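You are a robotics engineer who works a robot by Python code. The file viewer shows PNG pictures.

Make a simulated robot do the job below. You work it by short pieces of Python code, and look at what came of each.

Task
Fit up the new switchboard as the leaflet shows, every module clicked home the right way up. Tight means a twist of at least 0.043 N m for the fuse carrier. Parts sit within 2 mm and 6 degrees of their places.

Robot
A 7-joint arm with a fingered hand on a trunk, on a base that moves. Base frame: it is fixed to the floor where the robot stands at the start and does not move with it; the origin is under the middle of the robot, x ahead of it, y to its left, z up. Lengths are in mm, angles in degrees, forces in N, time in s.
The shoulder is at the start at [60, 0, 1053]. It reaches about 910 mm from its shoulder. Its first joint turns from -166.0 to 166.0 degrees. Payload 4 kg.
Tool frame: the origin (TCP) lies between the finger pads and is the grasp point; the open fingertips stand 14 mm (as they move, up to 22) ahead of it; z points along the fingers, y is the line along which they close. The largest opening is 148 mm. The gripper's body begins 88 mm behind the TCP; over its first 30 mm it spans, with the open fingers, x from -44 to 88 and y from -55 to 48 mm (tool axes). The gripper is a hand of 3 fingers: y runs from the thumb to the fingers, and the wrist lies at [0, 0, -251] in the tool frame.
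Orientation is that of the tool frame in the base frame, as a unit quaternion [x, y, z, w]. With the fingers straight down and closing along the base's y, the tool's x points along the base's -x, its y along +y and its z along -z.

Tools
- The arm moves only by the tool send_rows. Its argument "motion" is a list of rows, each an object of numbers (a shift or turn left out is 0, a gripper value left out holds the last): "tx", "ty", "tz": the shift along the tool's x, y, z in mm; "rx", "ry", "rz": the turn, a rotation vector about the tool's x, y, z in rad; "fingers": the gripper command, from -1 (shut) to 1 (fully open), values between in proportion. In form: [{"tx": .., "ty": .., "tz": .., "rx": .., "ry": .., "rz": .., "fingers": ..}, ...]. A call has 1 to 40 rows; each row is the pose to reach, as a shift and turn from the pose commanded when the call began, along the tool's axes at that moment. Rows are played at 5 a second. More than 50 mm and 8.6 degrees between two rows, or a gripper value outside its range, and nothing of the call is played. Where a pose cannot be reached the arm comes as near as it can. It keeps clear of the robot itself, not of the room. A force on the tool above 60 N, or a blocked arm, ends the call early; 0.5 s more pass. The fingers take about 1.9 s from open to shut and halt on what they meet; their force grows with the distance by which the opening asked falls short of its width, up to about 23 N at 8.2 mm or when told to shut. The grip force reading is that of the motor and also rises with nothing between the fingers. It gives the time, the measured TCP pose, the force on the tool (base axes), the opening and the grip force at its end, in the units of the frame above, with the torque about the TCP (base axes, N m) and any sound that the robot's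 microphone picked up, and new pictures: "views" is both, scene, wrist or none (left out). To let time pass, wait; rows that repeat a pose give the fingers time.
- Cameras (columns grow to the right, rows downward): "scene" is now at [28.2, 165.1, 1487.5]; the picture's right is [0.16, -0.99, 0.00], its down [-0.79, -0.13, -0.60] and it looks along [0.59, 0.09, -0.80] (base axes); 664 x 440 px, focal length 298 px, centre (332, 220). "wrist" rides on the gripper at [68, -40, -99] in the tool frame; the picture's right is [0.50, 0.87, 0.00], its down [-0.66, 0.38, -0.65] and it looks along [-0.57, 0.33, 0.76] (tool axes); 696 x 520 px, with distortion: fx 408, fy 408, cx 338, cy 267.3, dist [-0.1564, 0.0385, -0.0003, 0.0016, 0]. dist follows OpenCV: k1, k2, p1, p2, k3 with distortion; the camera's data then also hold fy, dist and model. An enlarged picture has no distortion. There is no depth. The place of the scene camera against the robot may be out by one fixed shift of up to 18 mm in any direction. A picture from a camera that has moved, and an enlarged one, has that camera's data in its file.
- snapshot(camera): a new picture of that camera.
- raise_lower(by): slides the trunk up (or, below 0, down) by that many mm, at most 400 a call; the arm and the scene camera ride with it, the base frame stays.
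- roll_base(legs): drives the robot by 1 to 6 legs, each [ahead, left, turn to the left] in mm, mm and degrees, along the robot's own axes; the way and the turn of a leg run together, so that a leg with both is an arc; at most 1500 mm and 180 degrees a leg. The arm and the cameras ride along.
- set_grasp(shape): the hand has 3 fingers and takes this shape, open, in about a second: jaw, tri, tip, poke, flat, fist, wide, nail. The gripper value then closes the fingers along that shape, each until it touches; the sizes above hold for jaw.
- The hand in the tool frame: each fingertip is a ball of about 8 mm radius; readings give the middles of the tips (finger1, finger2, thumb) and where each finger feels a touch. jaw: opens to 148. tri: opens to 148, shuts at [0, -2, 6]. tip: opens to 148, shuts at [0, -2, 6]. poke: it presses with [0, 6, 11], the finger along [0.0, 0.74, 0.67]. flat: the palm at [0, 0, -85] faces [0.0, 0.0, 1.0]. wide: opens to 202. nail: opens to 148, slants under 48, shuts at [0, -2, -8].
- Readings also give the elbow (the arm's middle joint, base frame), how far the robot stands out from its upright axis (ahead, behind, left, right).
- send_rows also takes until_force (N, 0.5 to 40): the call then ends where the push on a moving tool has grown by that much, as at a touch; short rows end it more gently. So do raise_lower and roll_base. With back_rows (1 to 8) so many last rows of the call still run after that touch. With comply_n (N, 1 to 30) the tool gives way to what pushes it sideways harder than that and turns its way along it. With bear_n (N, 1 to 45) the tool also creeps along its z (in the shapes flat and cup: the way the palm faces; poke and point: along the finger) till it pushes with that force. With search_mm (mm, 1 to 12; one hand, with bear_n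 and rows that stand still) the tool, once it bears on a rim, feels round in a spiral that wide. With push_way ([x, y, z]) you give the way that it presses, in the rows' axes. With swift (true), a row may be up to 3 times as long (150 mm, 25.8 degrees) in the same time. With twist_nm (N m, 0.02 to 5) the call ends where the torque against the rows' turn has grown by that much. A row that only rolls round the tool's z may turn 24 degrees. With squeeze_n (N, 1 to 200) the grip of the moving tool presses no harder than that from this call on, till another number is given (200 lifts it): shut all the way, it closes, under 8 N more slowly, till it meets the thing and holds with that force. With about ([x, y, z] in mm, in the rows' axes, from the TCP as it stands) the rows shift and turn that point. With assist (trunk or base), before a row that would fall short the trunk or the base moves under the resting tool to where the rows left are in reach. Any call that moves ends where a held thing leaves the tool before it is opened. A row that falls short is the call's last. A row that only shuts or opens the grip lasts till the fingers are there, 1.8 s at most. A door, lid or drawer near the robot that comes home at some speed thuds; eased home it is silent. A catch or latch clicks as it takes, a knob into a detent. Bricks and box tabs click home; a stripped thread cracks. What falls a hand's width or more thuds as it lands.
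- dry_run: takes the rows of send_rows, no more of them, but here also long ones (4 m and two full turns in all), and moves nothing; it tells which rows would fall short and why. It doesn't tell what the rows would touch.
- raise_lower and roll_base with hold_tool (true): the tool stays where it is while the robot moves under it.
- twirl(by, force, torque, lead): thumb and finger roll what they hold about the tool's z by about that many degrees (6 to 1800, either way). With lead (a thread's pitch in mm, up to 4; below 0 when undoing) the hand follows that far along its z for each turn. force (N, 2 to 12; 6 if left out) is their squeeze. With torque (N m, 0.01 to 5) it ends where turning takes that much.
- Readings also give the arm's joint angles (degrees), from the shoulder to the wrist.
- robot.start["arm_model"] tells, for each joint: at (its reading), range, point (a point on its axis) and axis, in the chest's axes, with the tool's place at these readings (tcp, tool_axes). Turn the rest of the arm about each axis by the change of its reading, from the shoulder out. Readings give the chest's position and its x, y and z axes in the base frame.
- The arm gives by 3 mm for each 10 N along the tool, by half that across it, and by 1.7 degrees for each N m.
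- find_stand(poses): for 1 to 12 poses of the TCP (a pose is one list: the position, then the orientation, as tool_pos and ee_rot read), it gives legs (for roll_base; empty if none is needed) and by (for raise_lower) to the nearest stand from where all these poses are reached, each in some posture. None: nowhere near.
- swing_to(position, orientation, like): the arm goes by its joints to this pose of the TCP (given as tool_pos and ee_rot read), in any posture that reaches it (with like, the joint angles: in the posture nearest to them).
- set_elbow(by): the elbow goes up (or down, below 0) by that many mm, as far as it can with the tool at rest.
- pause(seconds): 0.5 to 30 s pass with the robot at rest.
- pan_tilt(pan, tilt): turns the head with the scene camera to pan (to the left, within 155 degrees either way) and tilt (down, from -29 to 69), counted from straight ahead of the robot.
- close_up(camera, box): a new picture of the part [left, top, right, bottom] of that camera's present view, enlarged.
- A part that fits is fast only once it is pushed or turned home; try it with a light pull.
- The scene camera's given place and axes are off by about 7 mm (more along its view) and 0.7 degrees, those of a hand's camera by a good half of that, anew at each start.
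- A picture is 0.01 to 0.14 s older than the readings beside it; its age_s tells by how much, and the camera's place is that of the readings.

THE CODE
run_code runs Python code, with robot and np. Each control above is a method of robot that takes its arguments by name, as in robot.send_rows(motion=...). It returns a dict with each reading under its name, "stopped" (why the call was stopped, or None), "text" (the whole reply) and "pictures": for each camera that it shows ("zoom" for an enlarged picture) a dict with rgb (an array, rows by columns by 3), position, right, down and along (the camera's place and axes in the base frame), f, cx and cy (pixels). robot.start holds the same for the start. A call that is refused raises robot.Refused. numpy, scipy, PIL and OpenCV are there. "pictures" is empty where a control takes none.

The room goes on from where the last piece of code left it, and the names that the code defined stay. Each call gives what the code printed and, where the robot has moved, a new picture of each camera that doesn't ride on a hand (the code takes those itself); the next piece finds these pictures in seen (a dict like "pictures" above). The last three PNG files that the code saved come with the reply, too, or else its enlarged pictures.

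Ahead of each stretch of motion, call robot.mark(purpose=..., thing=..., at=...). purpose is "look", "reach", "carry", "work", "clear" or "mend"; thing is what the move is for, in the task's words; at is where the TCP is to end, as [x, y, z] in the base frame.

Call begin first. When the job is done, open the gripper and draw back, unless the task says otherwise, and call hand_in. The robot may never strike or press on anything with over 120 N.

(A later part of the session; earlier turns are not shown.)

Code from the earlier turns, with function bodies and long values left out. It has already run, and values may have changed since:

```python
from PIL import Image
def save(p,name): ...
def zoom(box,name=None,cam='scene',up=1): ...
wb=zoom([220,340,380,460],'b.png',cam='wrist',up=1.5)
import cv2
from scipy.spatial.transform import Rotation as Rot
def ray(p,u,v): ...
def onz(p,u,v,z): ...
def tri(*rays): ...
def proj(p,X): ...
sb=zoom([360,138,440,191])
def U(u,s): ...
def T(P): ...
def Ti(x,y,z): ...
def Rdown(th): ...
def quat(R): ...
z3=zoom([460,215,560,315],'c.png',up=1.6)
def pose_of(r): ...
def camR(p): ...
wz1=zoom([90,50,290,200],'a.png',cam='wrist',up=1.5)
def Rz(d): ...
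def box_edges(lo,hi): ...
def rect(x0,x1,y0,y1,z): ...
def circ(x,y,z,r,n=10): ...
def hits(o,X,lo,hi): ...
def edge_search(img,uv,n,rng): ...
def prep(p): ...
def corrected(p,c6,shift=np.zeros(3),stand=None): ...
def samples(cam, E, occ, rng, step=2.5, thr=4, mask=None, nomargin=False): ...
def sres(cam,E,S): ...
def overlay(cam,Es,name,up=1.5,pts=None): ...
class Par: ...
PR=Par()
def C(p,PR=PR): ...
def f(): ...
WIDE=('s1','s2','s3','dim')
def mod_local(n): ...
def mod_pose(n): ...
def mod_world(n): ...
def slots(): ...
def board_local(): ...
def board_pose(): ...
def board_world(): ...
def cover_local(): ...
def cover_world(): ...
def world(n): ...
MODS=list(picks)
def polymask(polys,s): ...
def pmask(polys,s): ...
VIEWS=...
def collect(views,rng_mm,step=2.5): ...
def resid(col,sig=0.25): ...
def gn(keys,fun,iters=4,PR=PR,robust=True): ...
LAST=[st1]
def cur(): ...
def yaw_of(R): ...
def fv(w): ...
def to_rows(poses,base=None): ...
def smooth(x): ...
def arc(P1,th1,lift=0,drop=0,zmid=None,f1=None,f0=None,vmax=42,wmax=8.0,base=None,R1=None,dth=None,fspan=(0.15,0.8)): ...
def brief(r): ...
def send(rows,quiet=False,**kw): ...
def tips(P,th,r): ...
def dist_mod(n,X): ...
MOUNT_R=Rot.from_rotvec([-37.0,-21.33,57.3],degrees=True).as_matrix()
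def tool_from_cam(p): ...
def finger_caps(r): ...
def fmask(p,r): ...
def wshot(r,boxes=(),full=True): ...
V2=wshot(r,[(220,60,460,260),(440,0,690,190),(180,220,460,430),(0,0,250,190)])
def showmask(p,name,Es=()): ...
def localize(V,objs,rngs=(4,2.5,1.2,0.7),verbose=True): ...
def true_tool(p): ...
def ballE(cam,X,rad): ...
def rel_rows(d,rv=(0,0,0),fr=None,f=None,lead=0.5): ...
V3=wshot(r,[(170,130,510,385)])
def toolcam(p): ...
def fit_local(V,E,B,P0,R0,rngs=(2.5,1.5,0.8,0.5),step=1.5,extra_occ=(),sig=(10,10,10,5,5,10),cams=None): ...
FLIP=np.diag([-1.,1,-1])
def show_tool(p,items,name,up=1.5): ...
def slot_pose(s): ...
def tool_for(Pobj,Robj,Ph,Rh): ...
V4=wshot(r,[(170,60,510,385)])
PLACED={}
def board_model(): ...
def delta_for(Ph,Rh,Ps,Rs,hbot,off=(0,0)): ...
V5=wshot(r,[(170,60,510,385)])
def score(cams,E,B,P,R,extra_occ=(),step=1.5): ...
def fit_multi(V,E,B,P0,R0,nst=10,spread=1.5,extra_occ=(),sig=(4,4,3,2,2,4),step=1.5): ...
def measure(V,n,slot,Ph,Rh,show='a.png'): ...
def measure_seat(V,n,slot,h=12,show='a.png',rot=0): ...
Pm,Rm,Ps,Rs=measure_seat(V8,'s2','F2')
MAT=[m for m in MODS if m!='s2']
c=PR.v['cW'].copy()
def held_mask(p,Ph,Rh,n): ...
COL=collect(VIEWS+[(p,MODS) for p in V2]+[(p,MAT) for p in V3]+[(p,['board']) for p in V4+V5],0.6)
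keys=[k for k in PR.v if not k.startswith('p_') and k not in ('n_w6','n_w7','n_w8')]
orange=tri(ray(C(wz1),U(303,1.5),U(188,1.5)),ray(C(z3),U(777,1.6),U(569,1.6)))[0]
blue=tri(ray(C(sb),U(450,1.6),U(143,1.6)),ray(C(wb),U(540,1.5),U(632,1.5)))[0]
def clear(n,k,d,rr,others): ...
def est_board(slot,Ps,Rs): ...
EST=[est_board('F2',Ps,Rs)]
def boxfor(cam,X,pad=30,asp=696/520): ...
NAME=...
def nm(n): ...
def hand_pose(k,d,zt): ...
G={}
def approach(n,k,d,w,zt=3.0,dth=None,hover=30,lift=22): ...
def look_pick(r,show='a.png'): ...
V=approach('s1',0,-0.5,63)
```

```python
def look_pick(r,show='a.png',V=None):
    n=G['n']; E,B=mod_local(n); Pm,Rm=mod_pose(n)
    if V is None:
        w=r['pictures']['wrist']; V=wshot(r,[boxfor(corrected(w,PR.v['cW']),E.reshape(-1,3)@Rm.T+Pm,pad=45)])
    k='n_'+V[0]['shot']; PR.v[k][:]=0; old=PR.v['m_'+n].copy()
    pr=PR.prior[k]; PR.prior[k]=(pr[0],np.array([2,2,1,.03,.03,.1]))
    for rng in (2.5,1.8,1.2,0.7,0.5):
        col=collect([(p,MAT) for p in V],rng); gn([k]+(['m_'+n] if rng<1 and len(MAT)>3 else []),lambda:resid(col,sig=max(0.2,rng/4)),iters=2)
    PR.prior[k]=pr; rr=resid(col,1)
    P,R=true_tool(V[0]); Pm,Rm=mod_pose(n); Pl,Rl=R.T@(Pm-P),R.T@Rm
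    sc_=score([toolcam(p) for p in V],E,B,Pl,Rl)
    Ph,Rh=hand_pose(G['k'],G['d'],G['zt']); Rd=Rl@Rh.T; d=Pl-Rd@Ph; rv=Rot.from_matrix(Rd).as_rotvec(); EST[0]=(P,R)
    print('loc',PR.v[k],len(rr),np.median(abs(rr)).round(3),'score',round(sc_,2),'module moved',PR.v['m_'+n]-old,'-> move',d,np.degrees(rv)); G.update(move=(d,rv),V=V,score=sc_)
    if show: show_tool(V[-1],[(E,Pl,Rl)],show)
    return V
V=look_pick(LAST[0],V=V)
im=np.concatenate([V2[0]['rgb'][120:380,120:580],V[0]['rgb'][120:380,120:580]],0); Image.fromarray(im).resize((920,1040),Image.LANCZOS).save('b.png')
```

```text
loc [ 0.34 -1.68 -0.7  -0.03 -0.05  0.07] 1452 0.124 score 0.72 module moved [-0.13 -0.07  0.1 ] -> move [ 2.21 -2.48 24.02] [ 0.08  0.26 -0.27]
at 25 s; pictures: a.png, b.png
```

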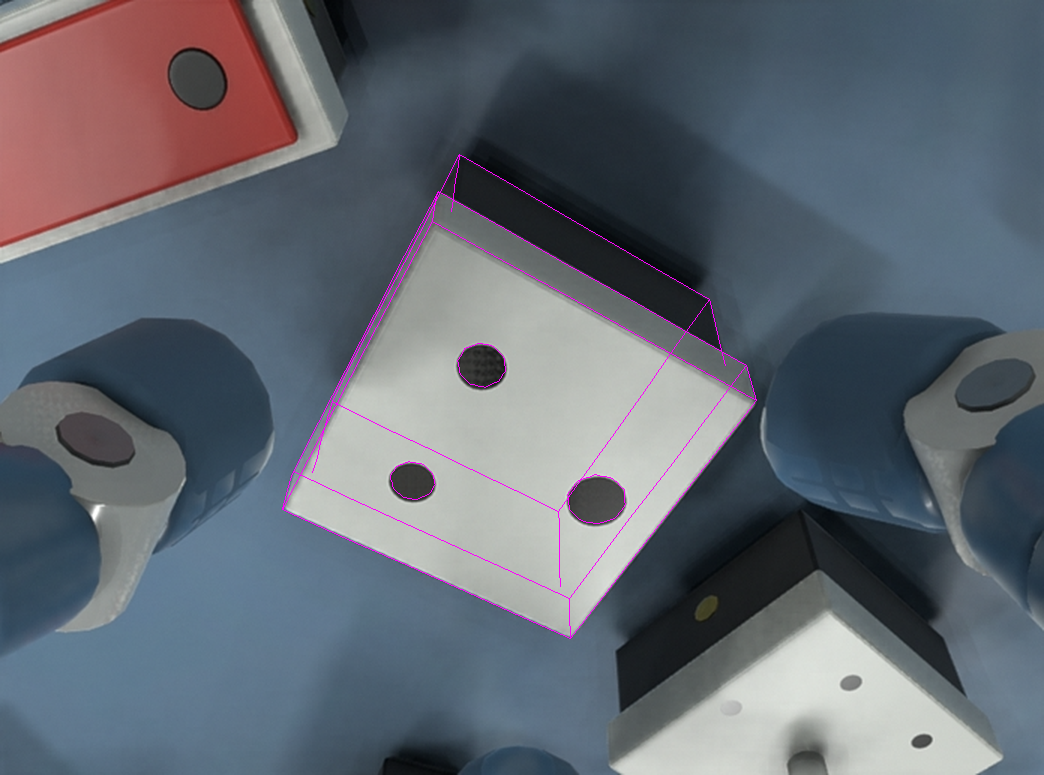

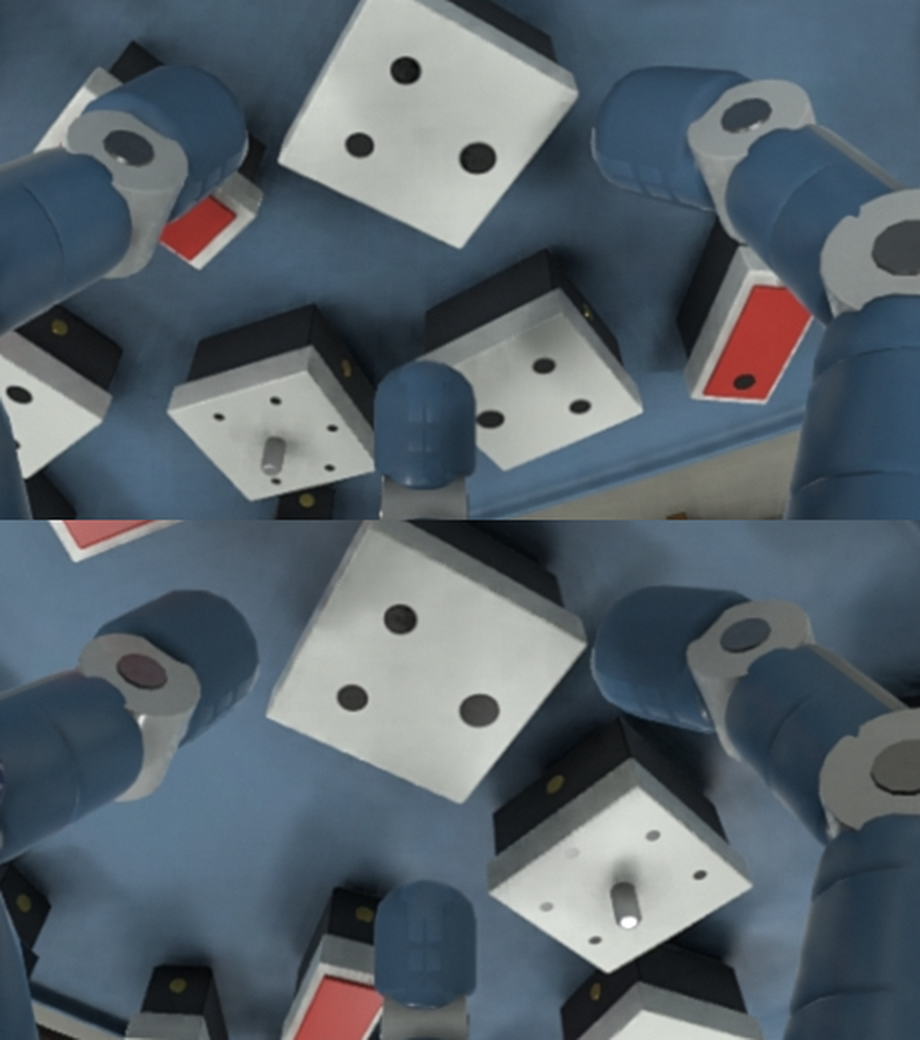

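```python
def advance(d,rv):
    P,R=EST[0]; EST[0]=(P+R@np.array(d),R@Rot.from_rotvec(rv).as_matrix())
def grasp(sq=10):
    d,rv=G['move']; rows=rel_rows(d,rv); rows.append(dict(rows[-1],fingers=-1))
    r=send(rows,squeeze_n=sq,views='wrist'); advance(d,rv); n=G['n']
    V=wshot(r,[(170,100,510,355)]); E,B=mod_local(n); Ph,Rh=hand_pose(G['k'],G['d'],G['zt'])
    Ph,Rh,q=fit_multi(V,E,B,Ph,Rh,nst=14,spread=2); G.update(Ph=Ph,Rh=Rh,V=V,q=q)
    print('in hand',Ph,Rot.from_matrix(Rh@hand_pose(G['k'],0,0)[1].T).as_rotvec(degrees=True),q); show_tool(V[-1],[(E,Ph,Rh)],'b.png')
    return r
def carry(slot,hb=13,dth=None,dy=0.0):
    n=G['n']; G['slot']=slot; Ps,Rs=slot_pose(slot)
    Pt,Rt=tool_for(Ps+[0,0,PR.v['msh'][7]+hb],Rs,G['Ph']+[0,dy,0],G['Rh'])
    robot.mark(purpose='carry',thing=nm(n),at=[float(v) for v in Pt-[0,0,hb+7]])
    path=arc(Pt,yaw_of(Rt),lift=44,drop=8,zmid=955,R1=Rt,base=EST[0],dth=dth); rows=to_rows(path,EST[0])
    t=robot.dry_run(motion=rows)['text']
    if not t.startswith('every row'): print(t); raise RuntimeError('reach')
    r=send(rows,views='wrist'); 
    if n in MAT: MAT.remove(n)
    look_slot(r); return r
def look_slot(r):
    V=wshot(r,[(170,60,510,385)]); G['V']=V
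    G['Ph'],G['Rh'],G['Ps'],G['Rs']=measure(V,G['n'],G['slot'],G['Ph'],G['Rh']); EST[0]=est_board(G['slot'],G['Ps'],G['Rs'])
r=grasp()
if r['finger_force']>5 and 'touch' in r and G['q'][2]>0.55: r=carry('F4',hb=8,dy=1.0)
```

```text
t: 27.7 | tool_pos: [716.1, 205.5, 859.0] | ee_rot: [0.915, 0.405, 0.002, 0.0] | contact_force: [0.1, -1.3, -0.1] | moment: [0.03, -0.01, 0.0] | grip_width: 45.7 | finger_force: 10.4 | fingertips: [[27.4, 13.9, 4.0], [-27.5, 14.5, 6.3], [0.9, -27.9, 5.9]] | touch: [[21.5, 14.4, 4.8], [-21.8, 15.1, 5.8], [-0.5, -22.4, 5.6]] | joint angles: [-5.6, 51.1, -28.0, 90.2, 30.4, 46.2, 47.6] | joints allow a turn about the tool's z of: [140.0, -280.0]
in hand [-0.49 -0.53  2.86] [0.69 0.6  0.26] (364, 0.092, 0.71, 8)
t: 31.4 | tool_pos: [386.3, 431.6, 907.0] | ee_rot: [0.421, 0.907, 0.004, 0.011] | contact_force: [0.6, 0.5, -0.7] | moment: [0.04, -0.02, 0.01] | grip_width: 45.4 | finger_force: 10.1 | fingertips: [[27.9, 16.4, 6.0], [-27.3, 16.6, 6.5], [0.3, -27.2, 5.1]] | touch: [[22.0, 15.9, 5.7], [-22.3, 16.2, 5.6], [-0.1, -21.8, 5.3]] | joint angles: [-42.8, 37.2, -11.1, 100.5, 8.1, 42.8, 27.9] | joints allow a turn about the tool's z of: [180.0, -250.0]
held [-0.09  0.48  2.68] (366, 0.068, 0.74, 7) | board (932, 0.065, 0.85, 4) | bottom in slot [-0.18  1.71  6.12] top [-0.5   1.69 34.98] tilt,yaw [ 0.04 -0.63 -0.06] | tool at [387.35 431.6  907.64] read [386.69 432.17 908.09]
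at 31 s; pictures: scene, b.png, a.png
```

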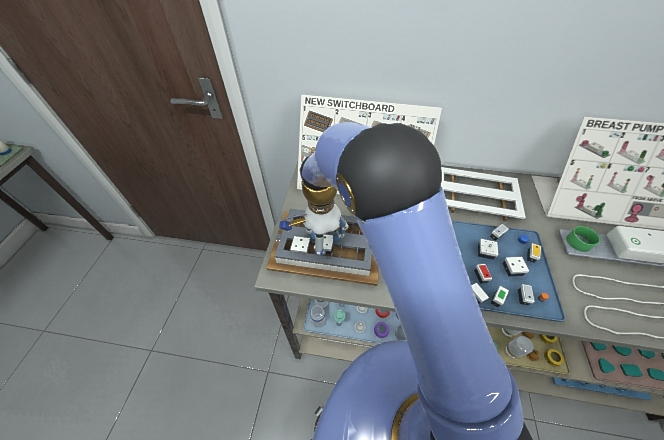

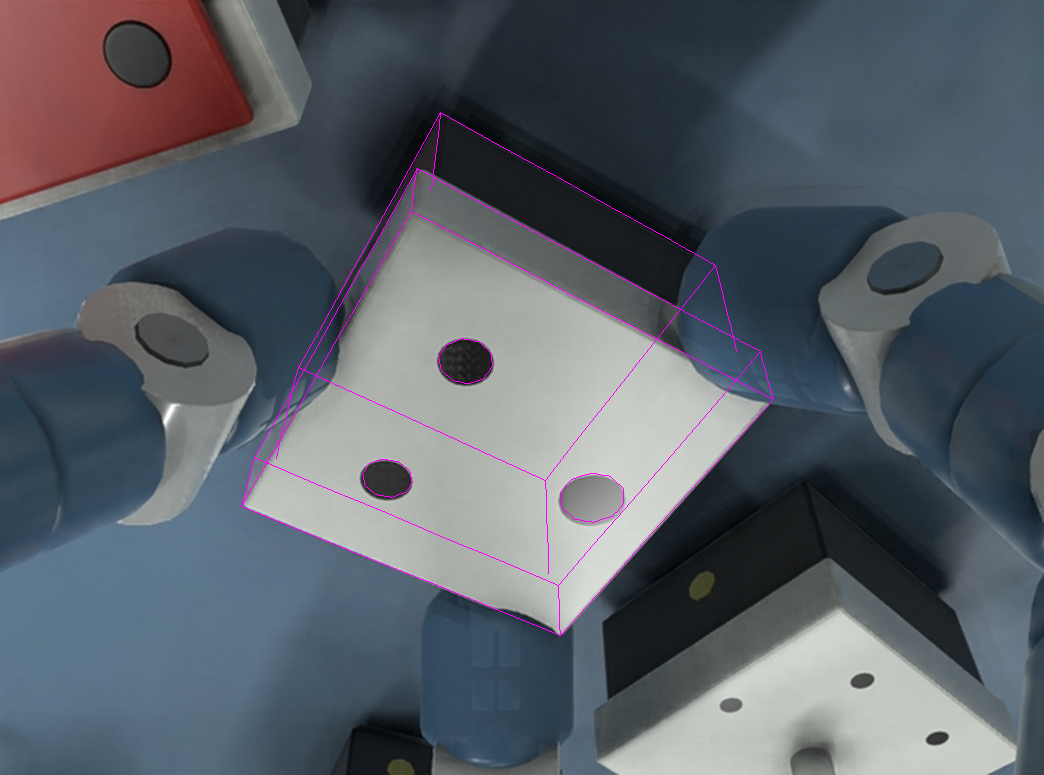

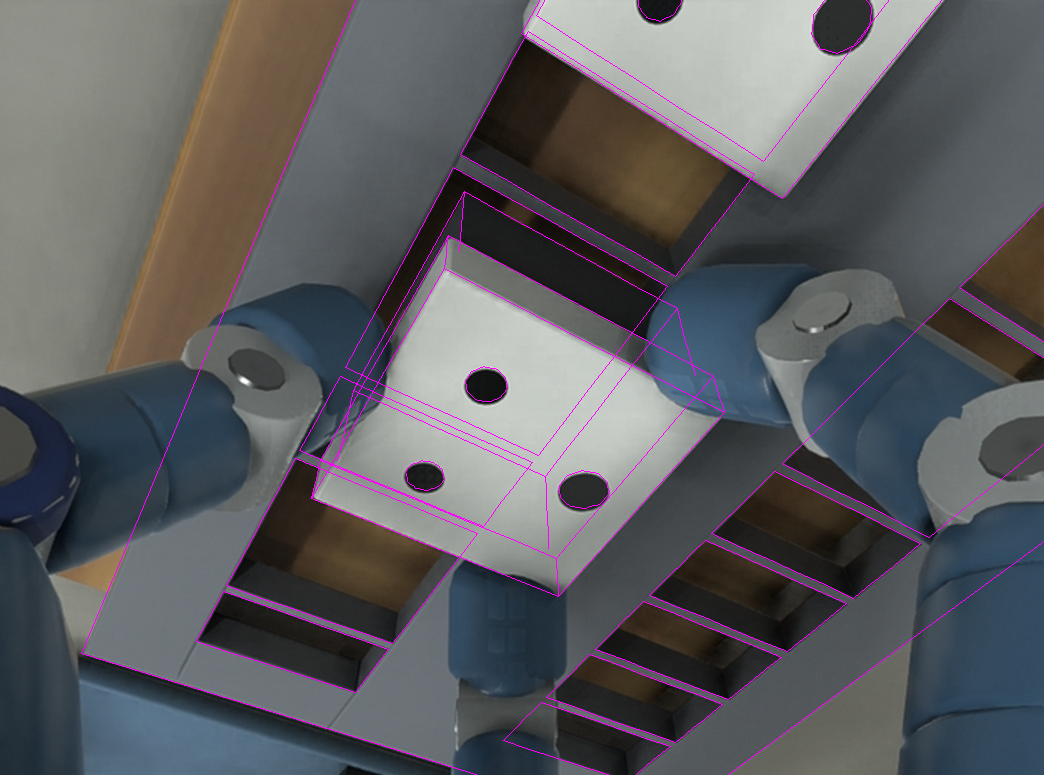

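```python
def upright(Rh,maxtilt=1.8):
    """the held module's pose with a small tilt taken as none"""
    z=-Rh[:,2]; ax=np.cross(z,[0,0,1.]); a=np.degrees(np.arcsin(np.linalg.norm(ax)))
    if a<1e-6: return Rh
    keep=0 if a<maxtilt else a-0.8
    return Rot.from_rotvec(ax/np.linalg.norm(ax)*np.radians(a-keep)).as_matrix()@Rh
def delta_for(Ph,Rh,Ps,Rs,hbot,off=(0,0)):
    H=PR.v['msh'][7]; Rd=Rs@upright(Rh).T; b=Ph+Rh@np.array([0,0,-H])
    return Ps+Rs@np.array([off[0],off[1],hbot])-Rd@b,Rot.from_matrix(Rd).as_rotvec()
def carry(slot,hb=13,dth=None,dy=0.0):
    n=G['n']; G['slot']=slot; Ps,Rs=slot_pose(slot)
    Pt,Rt=tool_for(Ps+[0,0,PR.v['msh'][7]+hb],Rs,G['Ph']+[0,dy,0],upright(G['Rh'],4))
    robot.mark(purpose='carry',thing=nm(n),at=[float(v) for v in Pt-[0,0,hb+7]])
    path=arc(Pt,yaw_of(Rt),lift=44,drop=8,zmid=960,R1=Rt,base=EST[0],dth=dth); rows=to_rows(path,EST[0])
    t=robot.dry_run(motion=rows)['text']
    if not t.startswith('every row'): print(t); raise RuntimeError('reach')
    r=send(rows,views='wrist'); 
    if n in MAT: MAT.remove(n)
    look_slot(r); return r
def bottom_now(): return G['Rs'].T@(G['Ph']+G['Rh']@np.array([0,0,-PR.v['msh'][7]])-G['Ps'])
def insert(hbot,uf=4):
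    h0=bottom_now()[2]; d,rv=delta_for(G['Ph'],G['Rh'],G['Ps'],G['Rs'],hbot); d0,_=delta_for(G['Ph'],G['Rh'],G['Ps'],G['Rs'],h0)
    hs=[h0-1.5]
    while hs[-1]>hbot+0.01: hs.append(max(hbot,hs[-1]-(4.8 if hs[-1]>7.5 or hs[-1]<-1 else 3)))
    rows=[]
    for h in hs:
        dd,_=delta_for(G['Ph'],G['Rh'],G['Ps'],G['Rs'],h); rows.append({k:round(float(v),5) for k,v in zip(('tx','ty','tz','rx','ry','rz'),np.r_[dd,rv])})
    r=send(rows,until_force=uf,views='wrist'); look_slot(r); return r
r=insert(-12)
```

```text
t: 32.9 | tool_pos: [386.6, 428.9, 890.9] | ee_rot: [0.417, 0.909, -0.003, -0.001] | contact_force: [1.5, 0.2, 0.5] | moment: [0.05, -0.06, -0.02] | grip_width: 45.7 | finger_force: 10.1 | fingertips: [[27.9, 16.4, 6.0], [-27.3, 16.6, 6.5], [0.3, -27.2, 5.1]] | touch: [[22.0, 16.1, 6.1], [-22.4, 17.0, 5.9], [0.4, -21.3, 4.9]] | joint angles: [-41.1, 39.0, -9.6, 100.8, 9.4, 41.0, 25.9] | joints allow a turn about the tool's z of: [180.0, -250.0]
held [-0.06  1.13  2.57] (304, 0.057, 0.64, 2) | board (840, 0.072, 0.85, 4) | bottom in slot [  0.1   -0.54 -11.16] top [ 0.06  0.22 17.68] tilt,yaw [-1.51 -0.09  0.22] | tool at [386.18 429.77 890.25] read [386.73 430.64 890.06]
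at 33 s; pictures: scene, a.png
```

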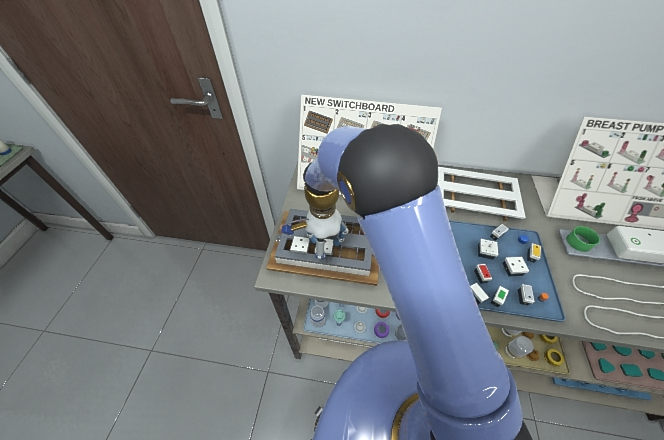

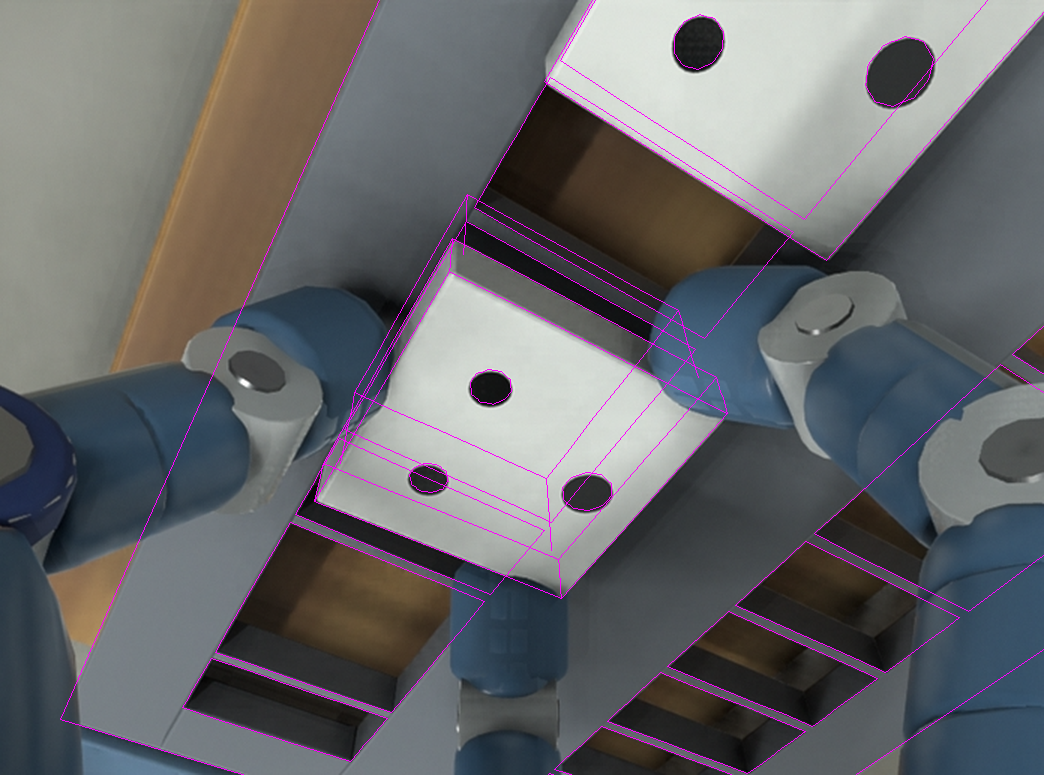

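```python
def release_gather(wopen,wpress=14,hup=36,off=(0,0),seat=True):
    n=G['n']; Ps,Rs=G['Ps'],G['Rs']; robot.mark(purpose='work',thing=nm(n),at=[float(v) for v in slot_pose(G['slot'])[0]+[0,0,25]])
    T=Ps+Rs@np.array([off[0],off[1],hup])   # TCP over the slot's middle, in the present tool frame
    w0=LAST[0]['grip_width']; rows=[]
    for a,b,w in ((0.02,0,wopen),(0.08,0,wopen),(0.35,0.05,wopen),(0.75,0.4,wopen),(0.97,0.8,wopen-12)):
        rows.append(dict(tx=T[0]*b,ty=T[1]*b,tz=T[2]*a,fingers=fv(max(w,wpress))))
    w=wopen-12; z=1.0
    while w>wpress:
        w=max(wpress,w-15); z+=0.03; rows.append(dict(tx=T[0],ty=T[1],tz=T[2]*z,fingers=fv(w)))
    rows=[{k:round(float(v),4) for k,v in x.items()} for x in rows]
    r=send(rows,views='wrist'); look_seat(r); return r
def look_seat(r):
    V=wshot(r,[(170,60,510,385)]); G['V']=V
    G['Pm'],G['Rm'],G['Ps'],G['Rs']=measure_seat(V,G['n'],G['slot'],rot=G.get('rot',0)); EST[0]=est_board(G['slot'],G['Ps'],G['Rs']); G['top']=G['Rs'].T@(G['Pm']-G['Ps'])
def press(uf=15,ztip=16,htop=9.2,off=(0,0),extra=10):
    Ps,Rs=G['Ps'],G['Rs']; T=Ps+Rs@np.array([off[0],off[1],htop+ztip]); zs=[]; z=0
    while z<T[2]+extra: z+= 4.8 if z<T[2]-4 else 2.5; zs.append(z)
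    rows=[dict(tx=round(float(T[0]),3),ty=round(float(T[1]),3),tz=round(float(z),3)) for z in zs]
    r=send(rows,until_force=uf,views='wrist'); look_seat(r)
    if 'snap' in str(r.get('heard','')): PLACED[G['slot']]=(G['n'],9.2); print('PLACED',G['slot'])
    return r
r=release_gather(54)
if G['top'][2]<13: r=press()
```

```text
t: 37.4 | tool_pos: [387.0, 428.6, 906.2] | ee_rot: [0.417, 0.909, -0.003, -0.001] | contact_force: [0.8, -0.2, 0.1] | moment: [-0.01, 0.02, -0.01] | grip_width: 12.8 | finger_force: 0.1 | fingertips: [[9.8, 5.9, 4.5], [-10.4, 6.3, 5.6], [1.1, -12.8, 5.4]] | joint angles: [-41.1, 37.3, -9.9, 100.3, 9.0, 43.3, 26.1] | joints allow a turn about the tool's z of: [180.0, -250.0]
seat s1 F4 h 9.75 0.54 top [ 0.35 -0.25  8.9 ] tilt [-0.06 -0.64  0.02] (235, 0.045) board (760, 0.088, 0.83, 4) slot in tool [ 0.37 -0.2  37.01]
t: 39.3 | tool_pos: [384.2, 430.8, 894.9] | ee_rot: [0.417, 0.909, -0.003, -0.001] | contact_force: [0.1, 0.2, 2.8] | moment: [0.06, -0.02, -0.02] | grip_width: 13.9 | finger_force: 0.0 | fingertips: [[12.9, 7.9, 6.1], [-13.3, 8.7, 5.6], [0.1, -14.7, 5.7]] | touch: [[11.4, 6.7, 15.5], [-12.9, 5.9, 14.8], -] | joint angles: [-41.1, 38.6, -9.6, 100.4, 9.2, 41.9, 26.2] | joints allow a turn about the tool's z of: [180.0, -250.0] | heard: snap | stopped in row 7: the force on the tool changed by as much as was asked; the commanded pose now lies on the row's line, as far along as the tool got
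seat s1 F4 h 9.75 0.79 top [0.18 0.04 9.34] tilt [ 0.24 -0.47  0.18] (177, 0.048) board (778, 0.08, 0.8, 4) slot in tool [-1.55  0.56 25.44]
PLACED F4
at 39 s; pictures: scene, a.png
```

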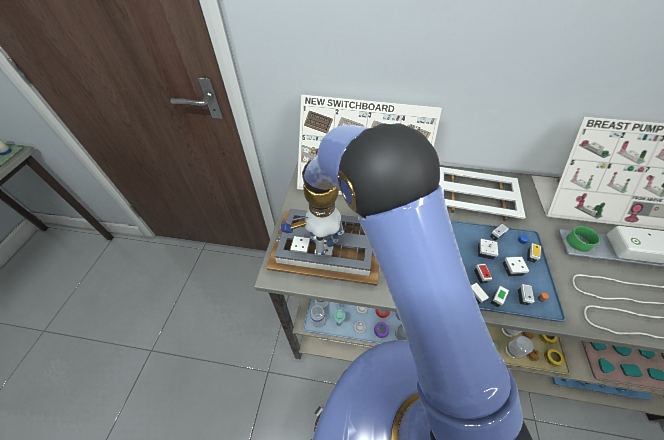

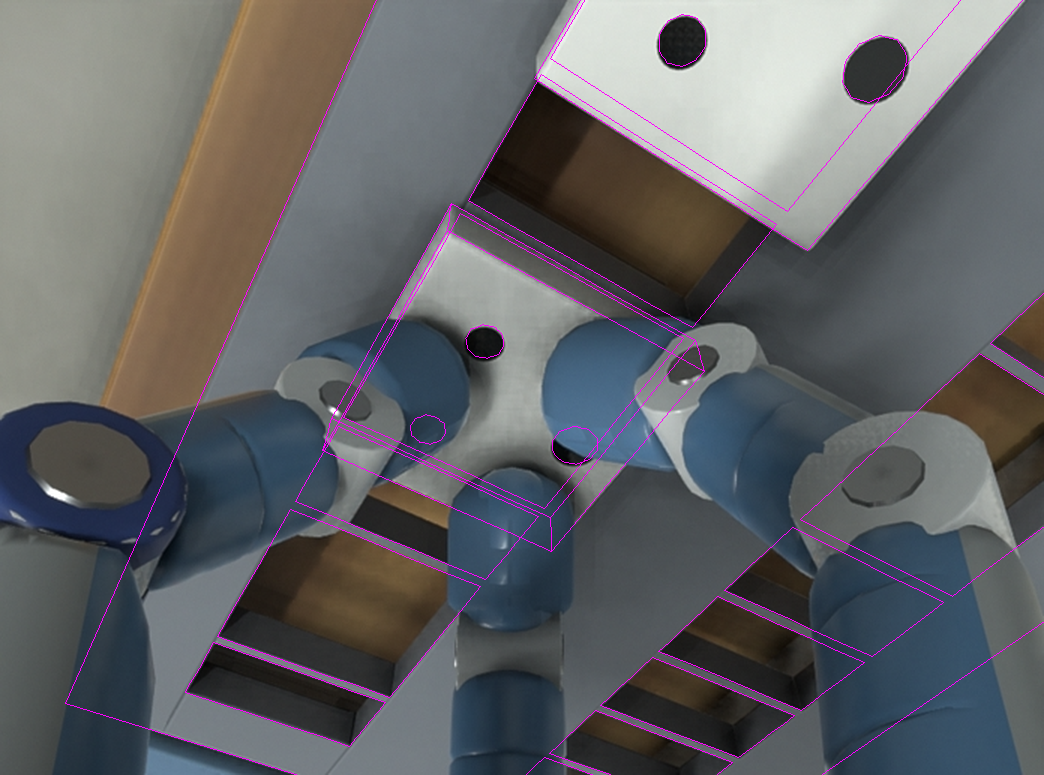

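```python
V=approach('s3',0,0.5,66)
if G['score']>0.55:
    r=grasp()
    if r['finger_force']>5 and 'touch' in r and G['q'][2]>0.55: r=carry('F6',hb=8,dy=1.0)
```

```text
t: 43.4 | tool_pos: [756.0, 56.9, 886.8] | ee_rot: [-0.443, 0.897, 0.001, -0.003] | contact_force: [0.0, 0.2, 0.2] | moment: [0.02, 0.01, -0.01] | grip_width: 65.1 | finger_force: 0.0 | fingertips: [[34.1, 20.1, 6.2], [-35.5, 19.8, 5.5], [-0.1, -41.2, 6.2]] | joint angles: [36.7, 43.6, 8.7, 92.3, -8.4, 45.1, -126.6] | joints allow a turn about the tool's z of: [350.0, -80.0]
loc [-1.19 -0.39 -0.55 -0.01 -0.01  0.07] 1343 0.109 score 0.8 module moved [0.05 0.16 0.13] -> move [-3.59 -0.06 28.44] [ 0.3  -0.32 -0.09]
t: 45.9 | tool_pos: [757.6, 59.9, 859.1] | ee_rot: [-0.442, 0.897, -0.001, 0.003] | contact_force: [-0.1, 0.0, 0.4] | moment: [-0.02, -0.02, 0.01] | grip_width: 45.0 | finger_force: 9.6 | fingertips: [[28.1, 15.1, 5.5], [-26.5, 14.7, 6.2], [-0.6, -27.1, 5.0]] | touch: [[22.8, 15.2, 5.8], [-22.2, 14.9, 6.2], [-0.2, -21.6, 4.8]] | joint angles: [35.9, 46.7, 8.2, 92.4, -9.2, 41.2, -125.6] | joints allow a turn about the tool's z of: [350.0, -80.0]
in hand [0.08 0.47 2.64] [ 0.49  0.1  -0.29] (356, 0.085, 0.71, 8)
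t: 49.8 | tool_pos: [430.6, 380.0, 909.1] | ee_rot: [0.426, 0.905, 0.002, 0.002] | contact_force: [-0.2, 0.9, 0.2] | moment: [-0.01, -0.01, 0.01] | grip_width: 43.5 | finger_force: 10.1 | fingertips: [[27.6, 16.1, 6.0], [-27.1, 15.8, 5.8], [0.2, -26.0, 5.2]] | touch: [[22.4, 16.4, 5.6], [-22.2, 16.4, 5.3], [0.5, -19.7, 4.7]] | joint angles: [-33.7, 32.8, -8.8, 108.6, 7.2, 38.8, 21.4] | joints allow a turn about the tool's z of: [190.0, -250.0]
held [0.29 1.58 2.62] (366, 0.068, 0.74, 8) | board (581, 0.079, 0.83, 4) | bottom in slot [-1.51  2.91  7.4 ] top [-1.24  3.04 36.26] tilt,yaw [-0.25  0.53  0.29] | tool at [430.9  380.5  908.86] read [431.25 380.62 909.16]
at 50 s; pictures: scene, b.png, a.png
```

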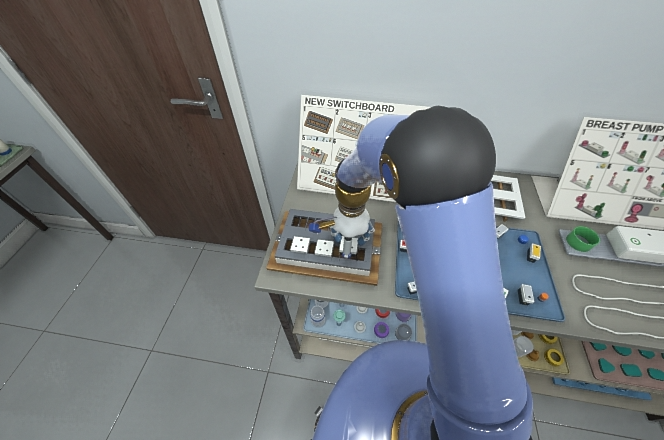

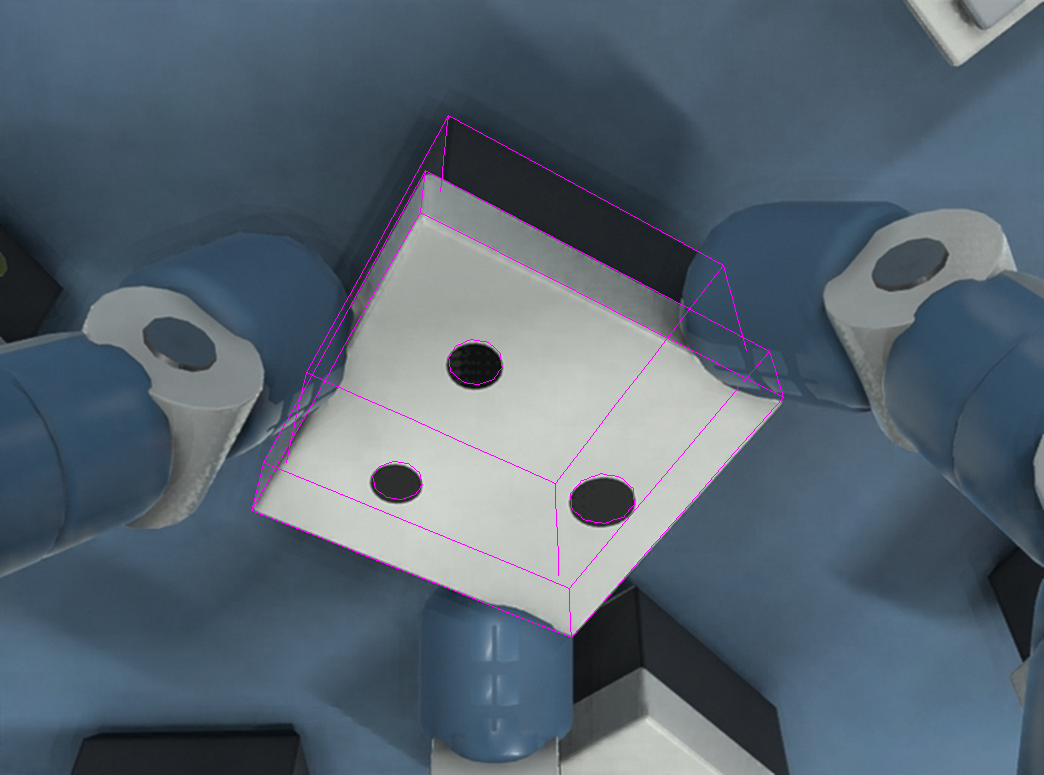

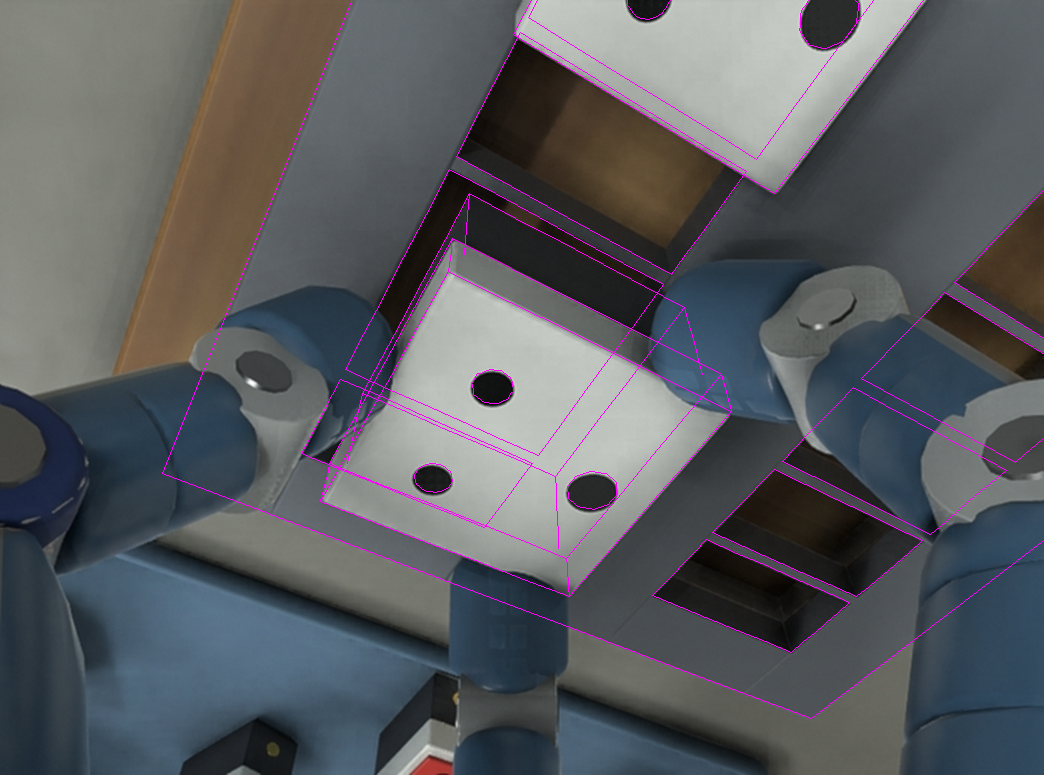

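```python
def release_gather(wopen,wpress=14,hup=36,off=(0,0)):
    n=G['n']; Ps,Rs=G['Ps'],G['Rs']; robot.mark(purpose='work',thing=nm(n),at=[float(v) for v in slot_pose(G['slot'])[0]+[0,0,25]])
    T=Ps+Rs@np.array([off[0],off[1],hup]); rows=[]
    for a,b,w in ((0.05,0,wopen),(0.2,0,wopen),(0.55,0.2,wopen),(0.9,0.7,wopen-4),(1.1,1,wopen-19)):
        rows.append(dict(tx=T[0]*b,ty=T[1]*b,tz=T[2]*a,fingers=fv(max(w,wpress))))
    w=wopen-19; z=T[2]*1.1
    while w>wpress:
        w=max(wpress,w-15); z+=1.6; rows.append(dict(tx=T[0],ty=T[1],tz=z,fingers=fv(w)))
    rows=[{k:round(float(v),4) for k,v in x.items()} for x in rows]
    r=send(rows,views='wrist'); look_seat(r); return r
r=insert(-12)
if bottom_now()[2]<-6:
    r=release_gather(54)
    if G['top'][2]<13: r=press()
```

```text
t: 51.3 | tool_pos: [429.0, 374.4, 888.3] | ee_rot: [0.426, 0.905, -0.001, 0.0] | contact_force: [-1.9, 2.1, 1.1] | moment: [0.02, 0.02, 0.02] | grip_width: 43.5 | finger_force: 9.9 | fingertips: [[28.7, 16.1, 6.4], [-25.7, 15.6, 6.5], [0.2, -26.0, 5.2]] | touch: [[22.8, 16.9, 5.5], [-20.7, 15.2, 5.9], [-0.1, -19.9, 5.3]] | joint angles: [-32.9, 34.9, -8.1, 109.3, 7.8, 36.4, 20.6] | joints allow a turn about the tool's z of: [190.0, -250.0]
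held [0.58 1.9  2.52] (304, 0.055, 0.63, 1) | board (506, 0.083, 0.82, 5) | bottom in slot [  0.51  -0.31 -12.22] top [ 0.72  0.03 16.63] tilt,yaw [-0.66  0.42  0.09] | tool at [429.82 376.64 889.15] read [429.31 376.78 889.44]
t: 54.0 | tool_pos: [430.6, 377.9, 903.0] | ee_rot: [0.426, 0.905, -0.001, 0.001] | contact_force: [-0.2, -0.1, -0.1] | moment: [0.0, 0.01, 0.0] | grip_width: 19.4 | finger_force: 1.9 | fingertips: [[15.8, 8.8, 5.5], [-13.8, 8.0, 6.9], [0.3, -17.6, 6.2]] | joint angles: [-33.2, 33.6, -8.4, 108.4, 7.3, 38.7, 21.0] | joints allow a turn about the tool's z of: [190.0, -250.0]
seat s3 F6 h 10.75 0.75 top [0.47 0.2  9.63] tilt [ 0.03 -0.64 -0.19] (212, 0.049) board (494, 0.065, 0.83, 3) slot in tool [ 0.46 -1.09 33.49]
t: 55.8 | tool_pos: [429.0, 379.7, 895.5] | ee_rot: [0.426, 0.905, -0.001, 0.0] | contact_force: [0.0, 1.1, 4.6] | moment: [-0.06, 0.02, 0.0] | grip_width: 13.1 | finger_force: 0.0 | fingertips: [[12.8, 6.7, 6.0], [-12.9, 8.1, 6.3], [-0.5, -15.3, 5.1]] | touch: [-, [-11.9, 8.2, 14.5], [0.7, -15.2, 15.4]] | joint angles: [-33.1, 34.5, -8.2, 108.6, 7.5, 37.6, 21.0] | joints allow a turn about the tool's z of: [190.0, -250.0] | heard: snap | stopped in row 7: the force on the tool changed by as much as was asked; the commanded pose now lies on the row's line, as far along as the tool got
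seat s3 F6 h 9.5 0.75 top [ 0.07 -0.12  9.5 ] tilt [ 0.16 -0.55 -0.08] (186, 0.05) board (473, 0.068, 0.79, 4) slot in tool [-0.59 -0.05 25.49]
PLACED F6
at 56 s; pictures: scene, a.png
```

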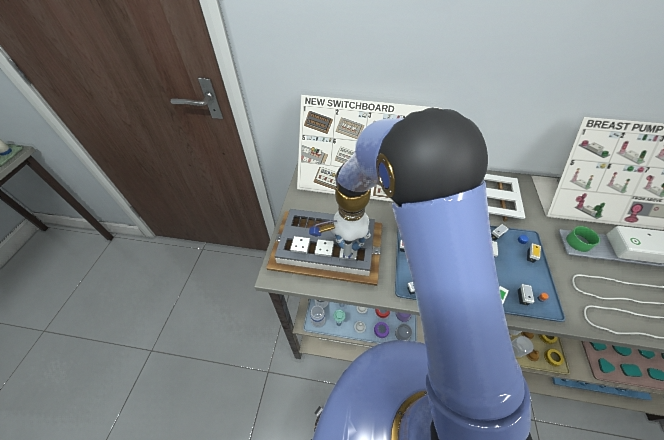

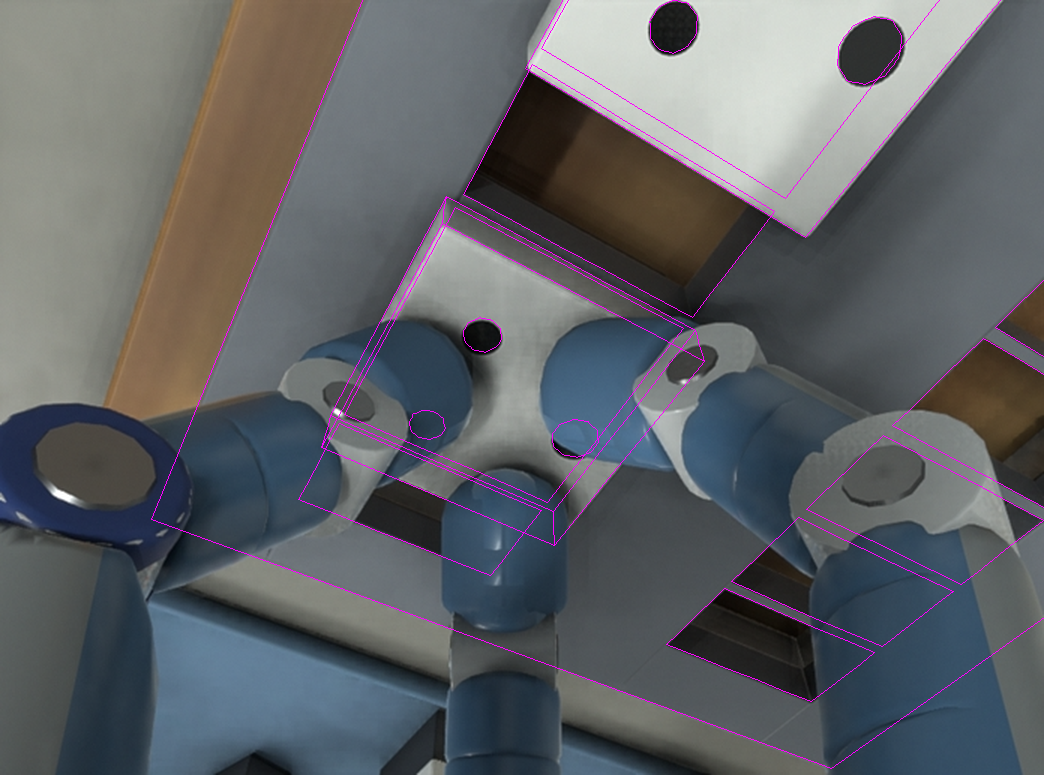

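```python
for n in MAT:
    if n not in WIDE: print(n,[(k,round((PR.v['m_'+n][2]+k+140)%360-140),clear(n,k,7.5,29,MAT)) for k in (0,180)])
V=approach('r1',0,7.5,44)
```

```text
usb [(0, 46, (24.6, 'r1')), (180, -134, (24.8, 'r2'))]
r1 [(0, -53, (19.2, 'g2')), (180, 127, (18.4, 'g2'))]
r2 [(0, 186, (16.0, 'usb')), (180, 6, (26.6, 'usb'))]
g1 [(0, -5, (7.2, 'dim')), (180, 175, (27.3, 'dim'))]
g2 [(0, 110, (18.0, 'fuse')), (180, -70, (12.8, 'r1'))]
r3 [(0, 56, (8.9, 'green')), (180, -124, (11.0, 'blank'))]
g3 [(0, -27, (33.2, 'g2')), (180, 153, (16.4, 'fuse'))]
fuse [(0, 9, (16.3, 'g2')), (180, 189, (21.2, 'g3'))]
blank [(0, 75, (4.2, 'r3')), (180, -105, (6.4, 'green'))]
green [(0, 12, (9.8, 'r3')), (180, 192, (3.8, 'blank'))]
g4 [(0, 37, (1.3, 'orange')), (180, 217, (6.9, 'orange'))]
yel [(0, 204, (4.9, 'blue')), (180, 24, (18.4, 'blue'))]
t: 59.3 | tool_pos: [581.1, 298.4, 885.9] | ee_rot: [0.948, 0.318, -0.005, 0.004] | contact_force: [-0.5, 0.3, -0.1] | moment: [-0.04, 0.0, -0.04] | grip_width: 43.2 | finger_force: 0.0 | fingertips: [[26.2, 15.7, 5.7], [-24.9, 14.7, 6.0], [0.0, -30.2, 6.5]] | joint angles: [-26.6, 41.3, -28.5, 104.1, 27.7, 42.4, 76.2] | joints allow a turn about the tool's z of: [120.0, -320.0]
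loc [ 0.03 -1.34 -0.33  0.05 -0.   -0.08] 960 0.143 score 0.68 module moved [ 0.07 -0.11  0.34] -> move [ 1.21 -2.33 26.62] [ 0.19  0.65 -0.69]
at 59 s; pictures: scene, a.png
```

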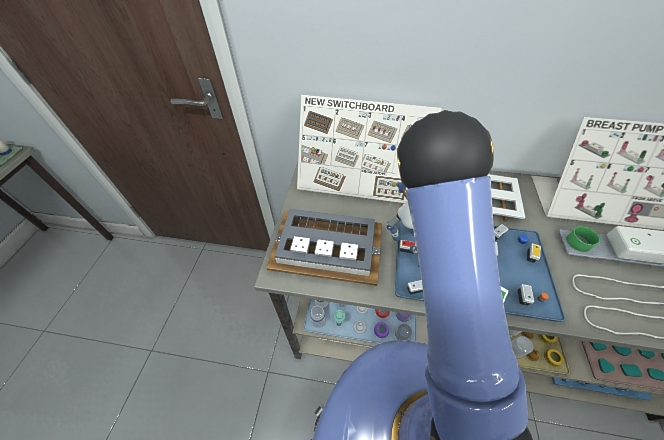

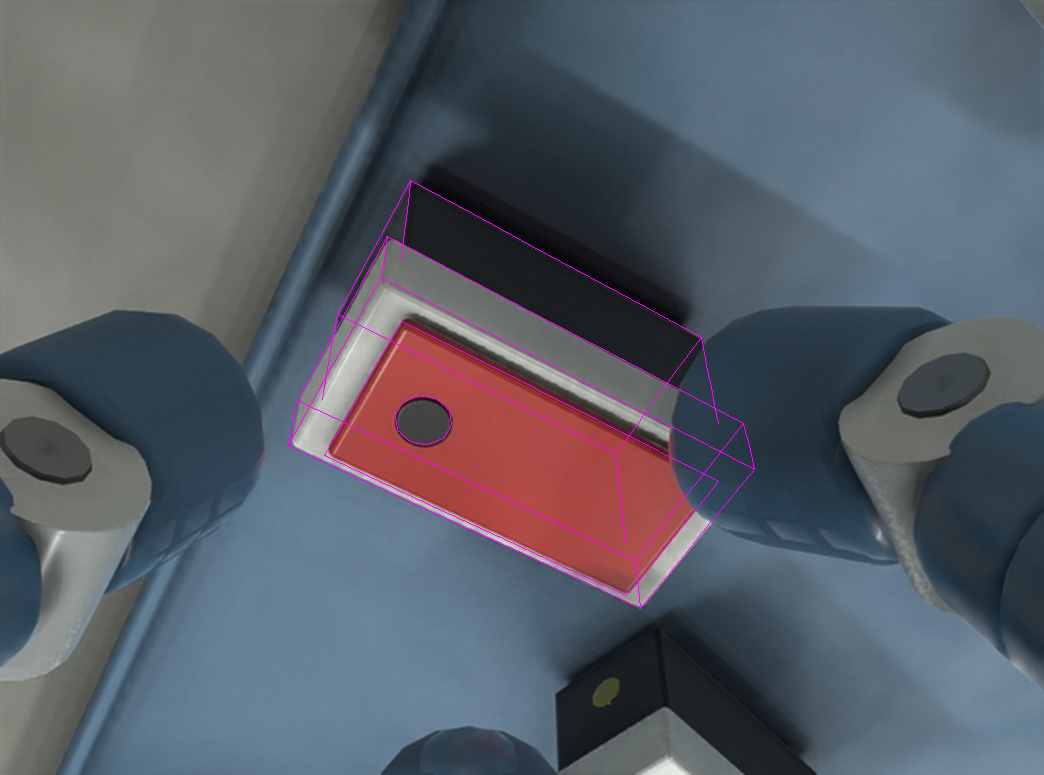

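```python
r=grasp()
```

```text
t: 61.4 | tool_pos: [577.6, 300.1, 860.0] | ee_rot: [0.946, 0.325, 0.001, 0.0] | contact_force: [0.7, -0.9, -0.4] | moment: [0.0, -0.03, -0.01] | grip_width: 23.5 | finger_force: 10.3 | fingertips: [[16.1, 9.3, 6.3], [-18.3, 10.4, 6.2], [-0.1, -18.7, 4.7]] | touch: [[9.5, 9.0, 5.7], [-11.7, 10.1, 6.0], [0.1, -11.3, 4.8]] | joint angles: [-25.4, 43.8, -26.2, 104.7, 29.6, 38.3, 74.2] | joints allow a turn about the tool's z of: [120.0, -320.0]
in hand [-1.41  9.25  3.34] [-0.12  1.85  1.08] (269, 0.096, 0.76, 6)
at 61 s; pictures: scene, b.png
```

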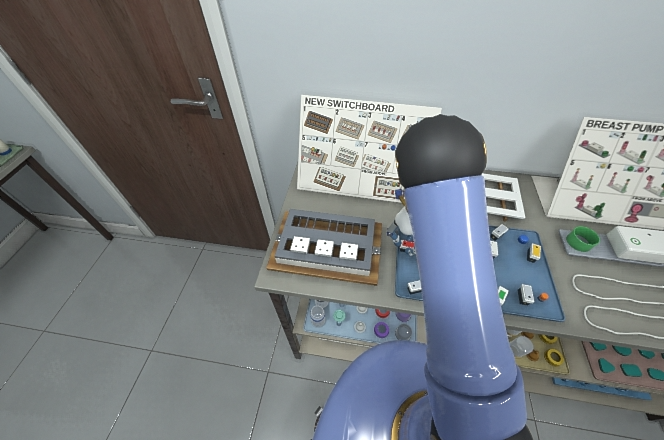

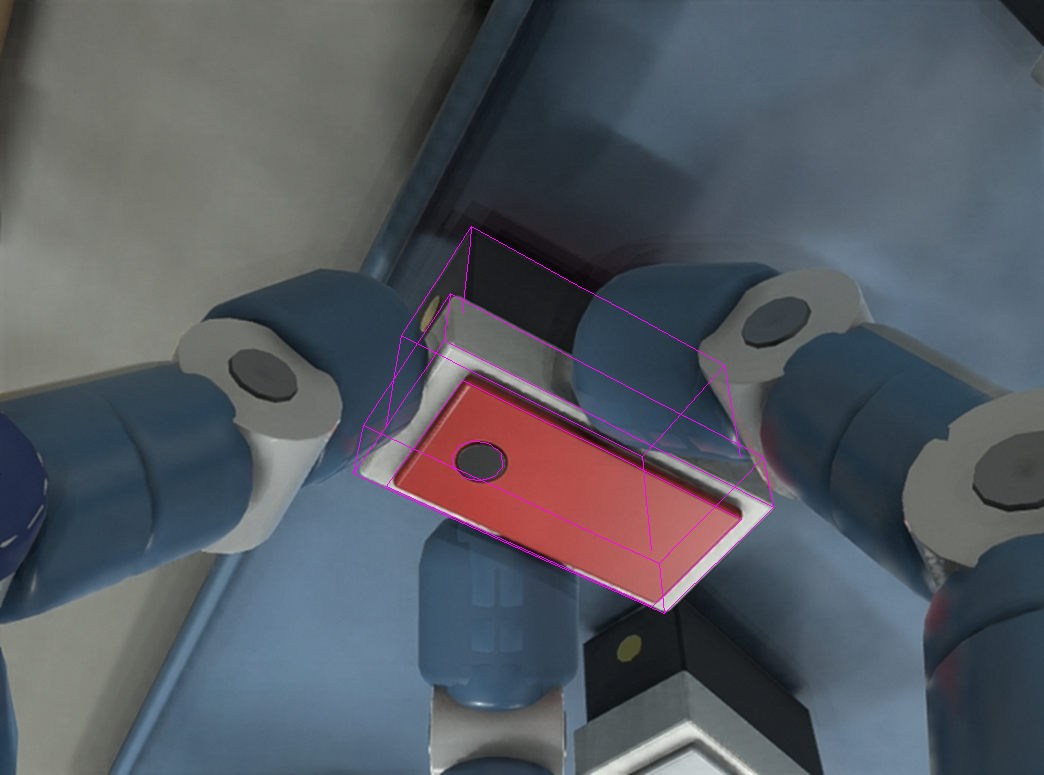

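```python
r=carry('F1',hb=13,dy=0.5)
```

```text
t: 65.1 | tool_pos: [311.2, 501.4, 916.8] | ee_rot: [0.41, 0.912, 0.002, -0.002] | contact_force: [-0.2, 0.6, -0.1] | moment: [-0.02, -0.02, -0.01] | grip_width: 23.1 | finger_force: 6.6 | fingertips: [[16.2, 8.8, 5.2], [-16.7, 10.3, 5.6], [-0.5, -16.2, 4.9]] | touch: [[10.2, 8.6, 5.3], [-12.5, 10.0, 4.6], [0.1, -9.7, 4.9]] | joint angles: [-48.8, 43.7, -7.8, 85.7, 7.1, 50.9, 37.5] | joints allow a turn about the tool's z of: [170.0, -250.0]
held [-0.57 12.12  3.4 ] (235, 0.092, 0.72, 1) | board (799, 0.096, 0.74, 4) | bottom in slot [-0.83  0.56 14.13] top [-1.25  1.19 42.98] tilt,yaw [-1.28 -0.79  3.31] | tool at [312.14 501.79 916.26] read [311.15 502.54 917.9 ]
at 65 s; pictures: scene, a.png
```

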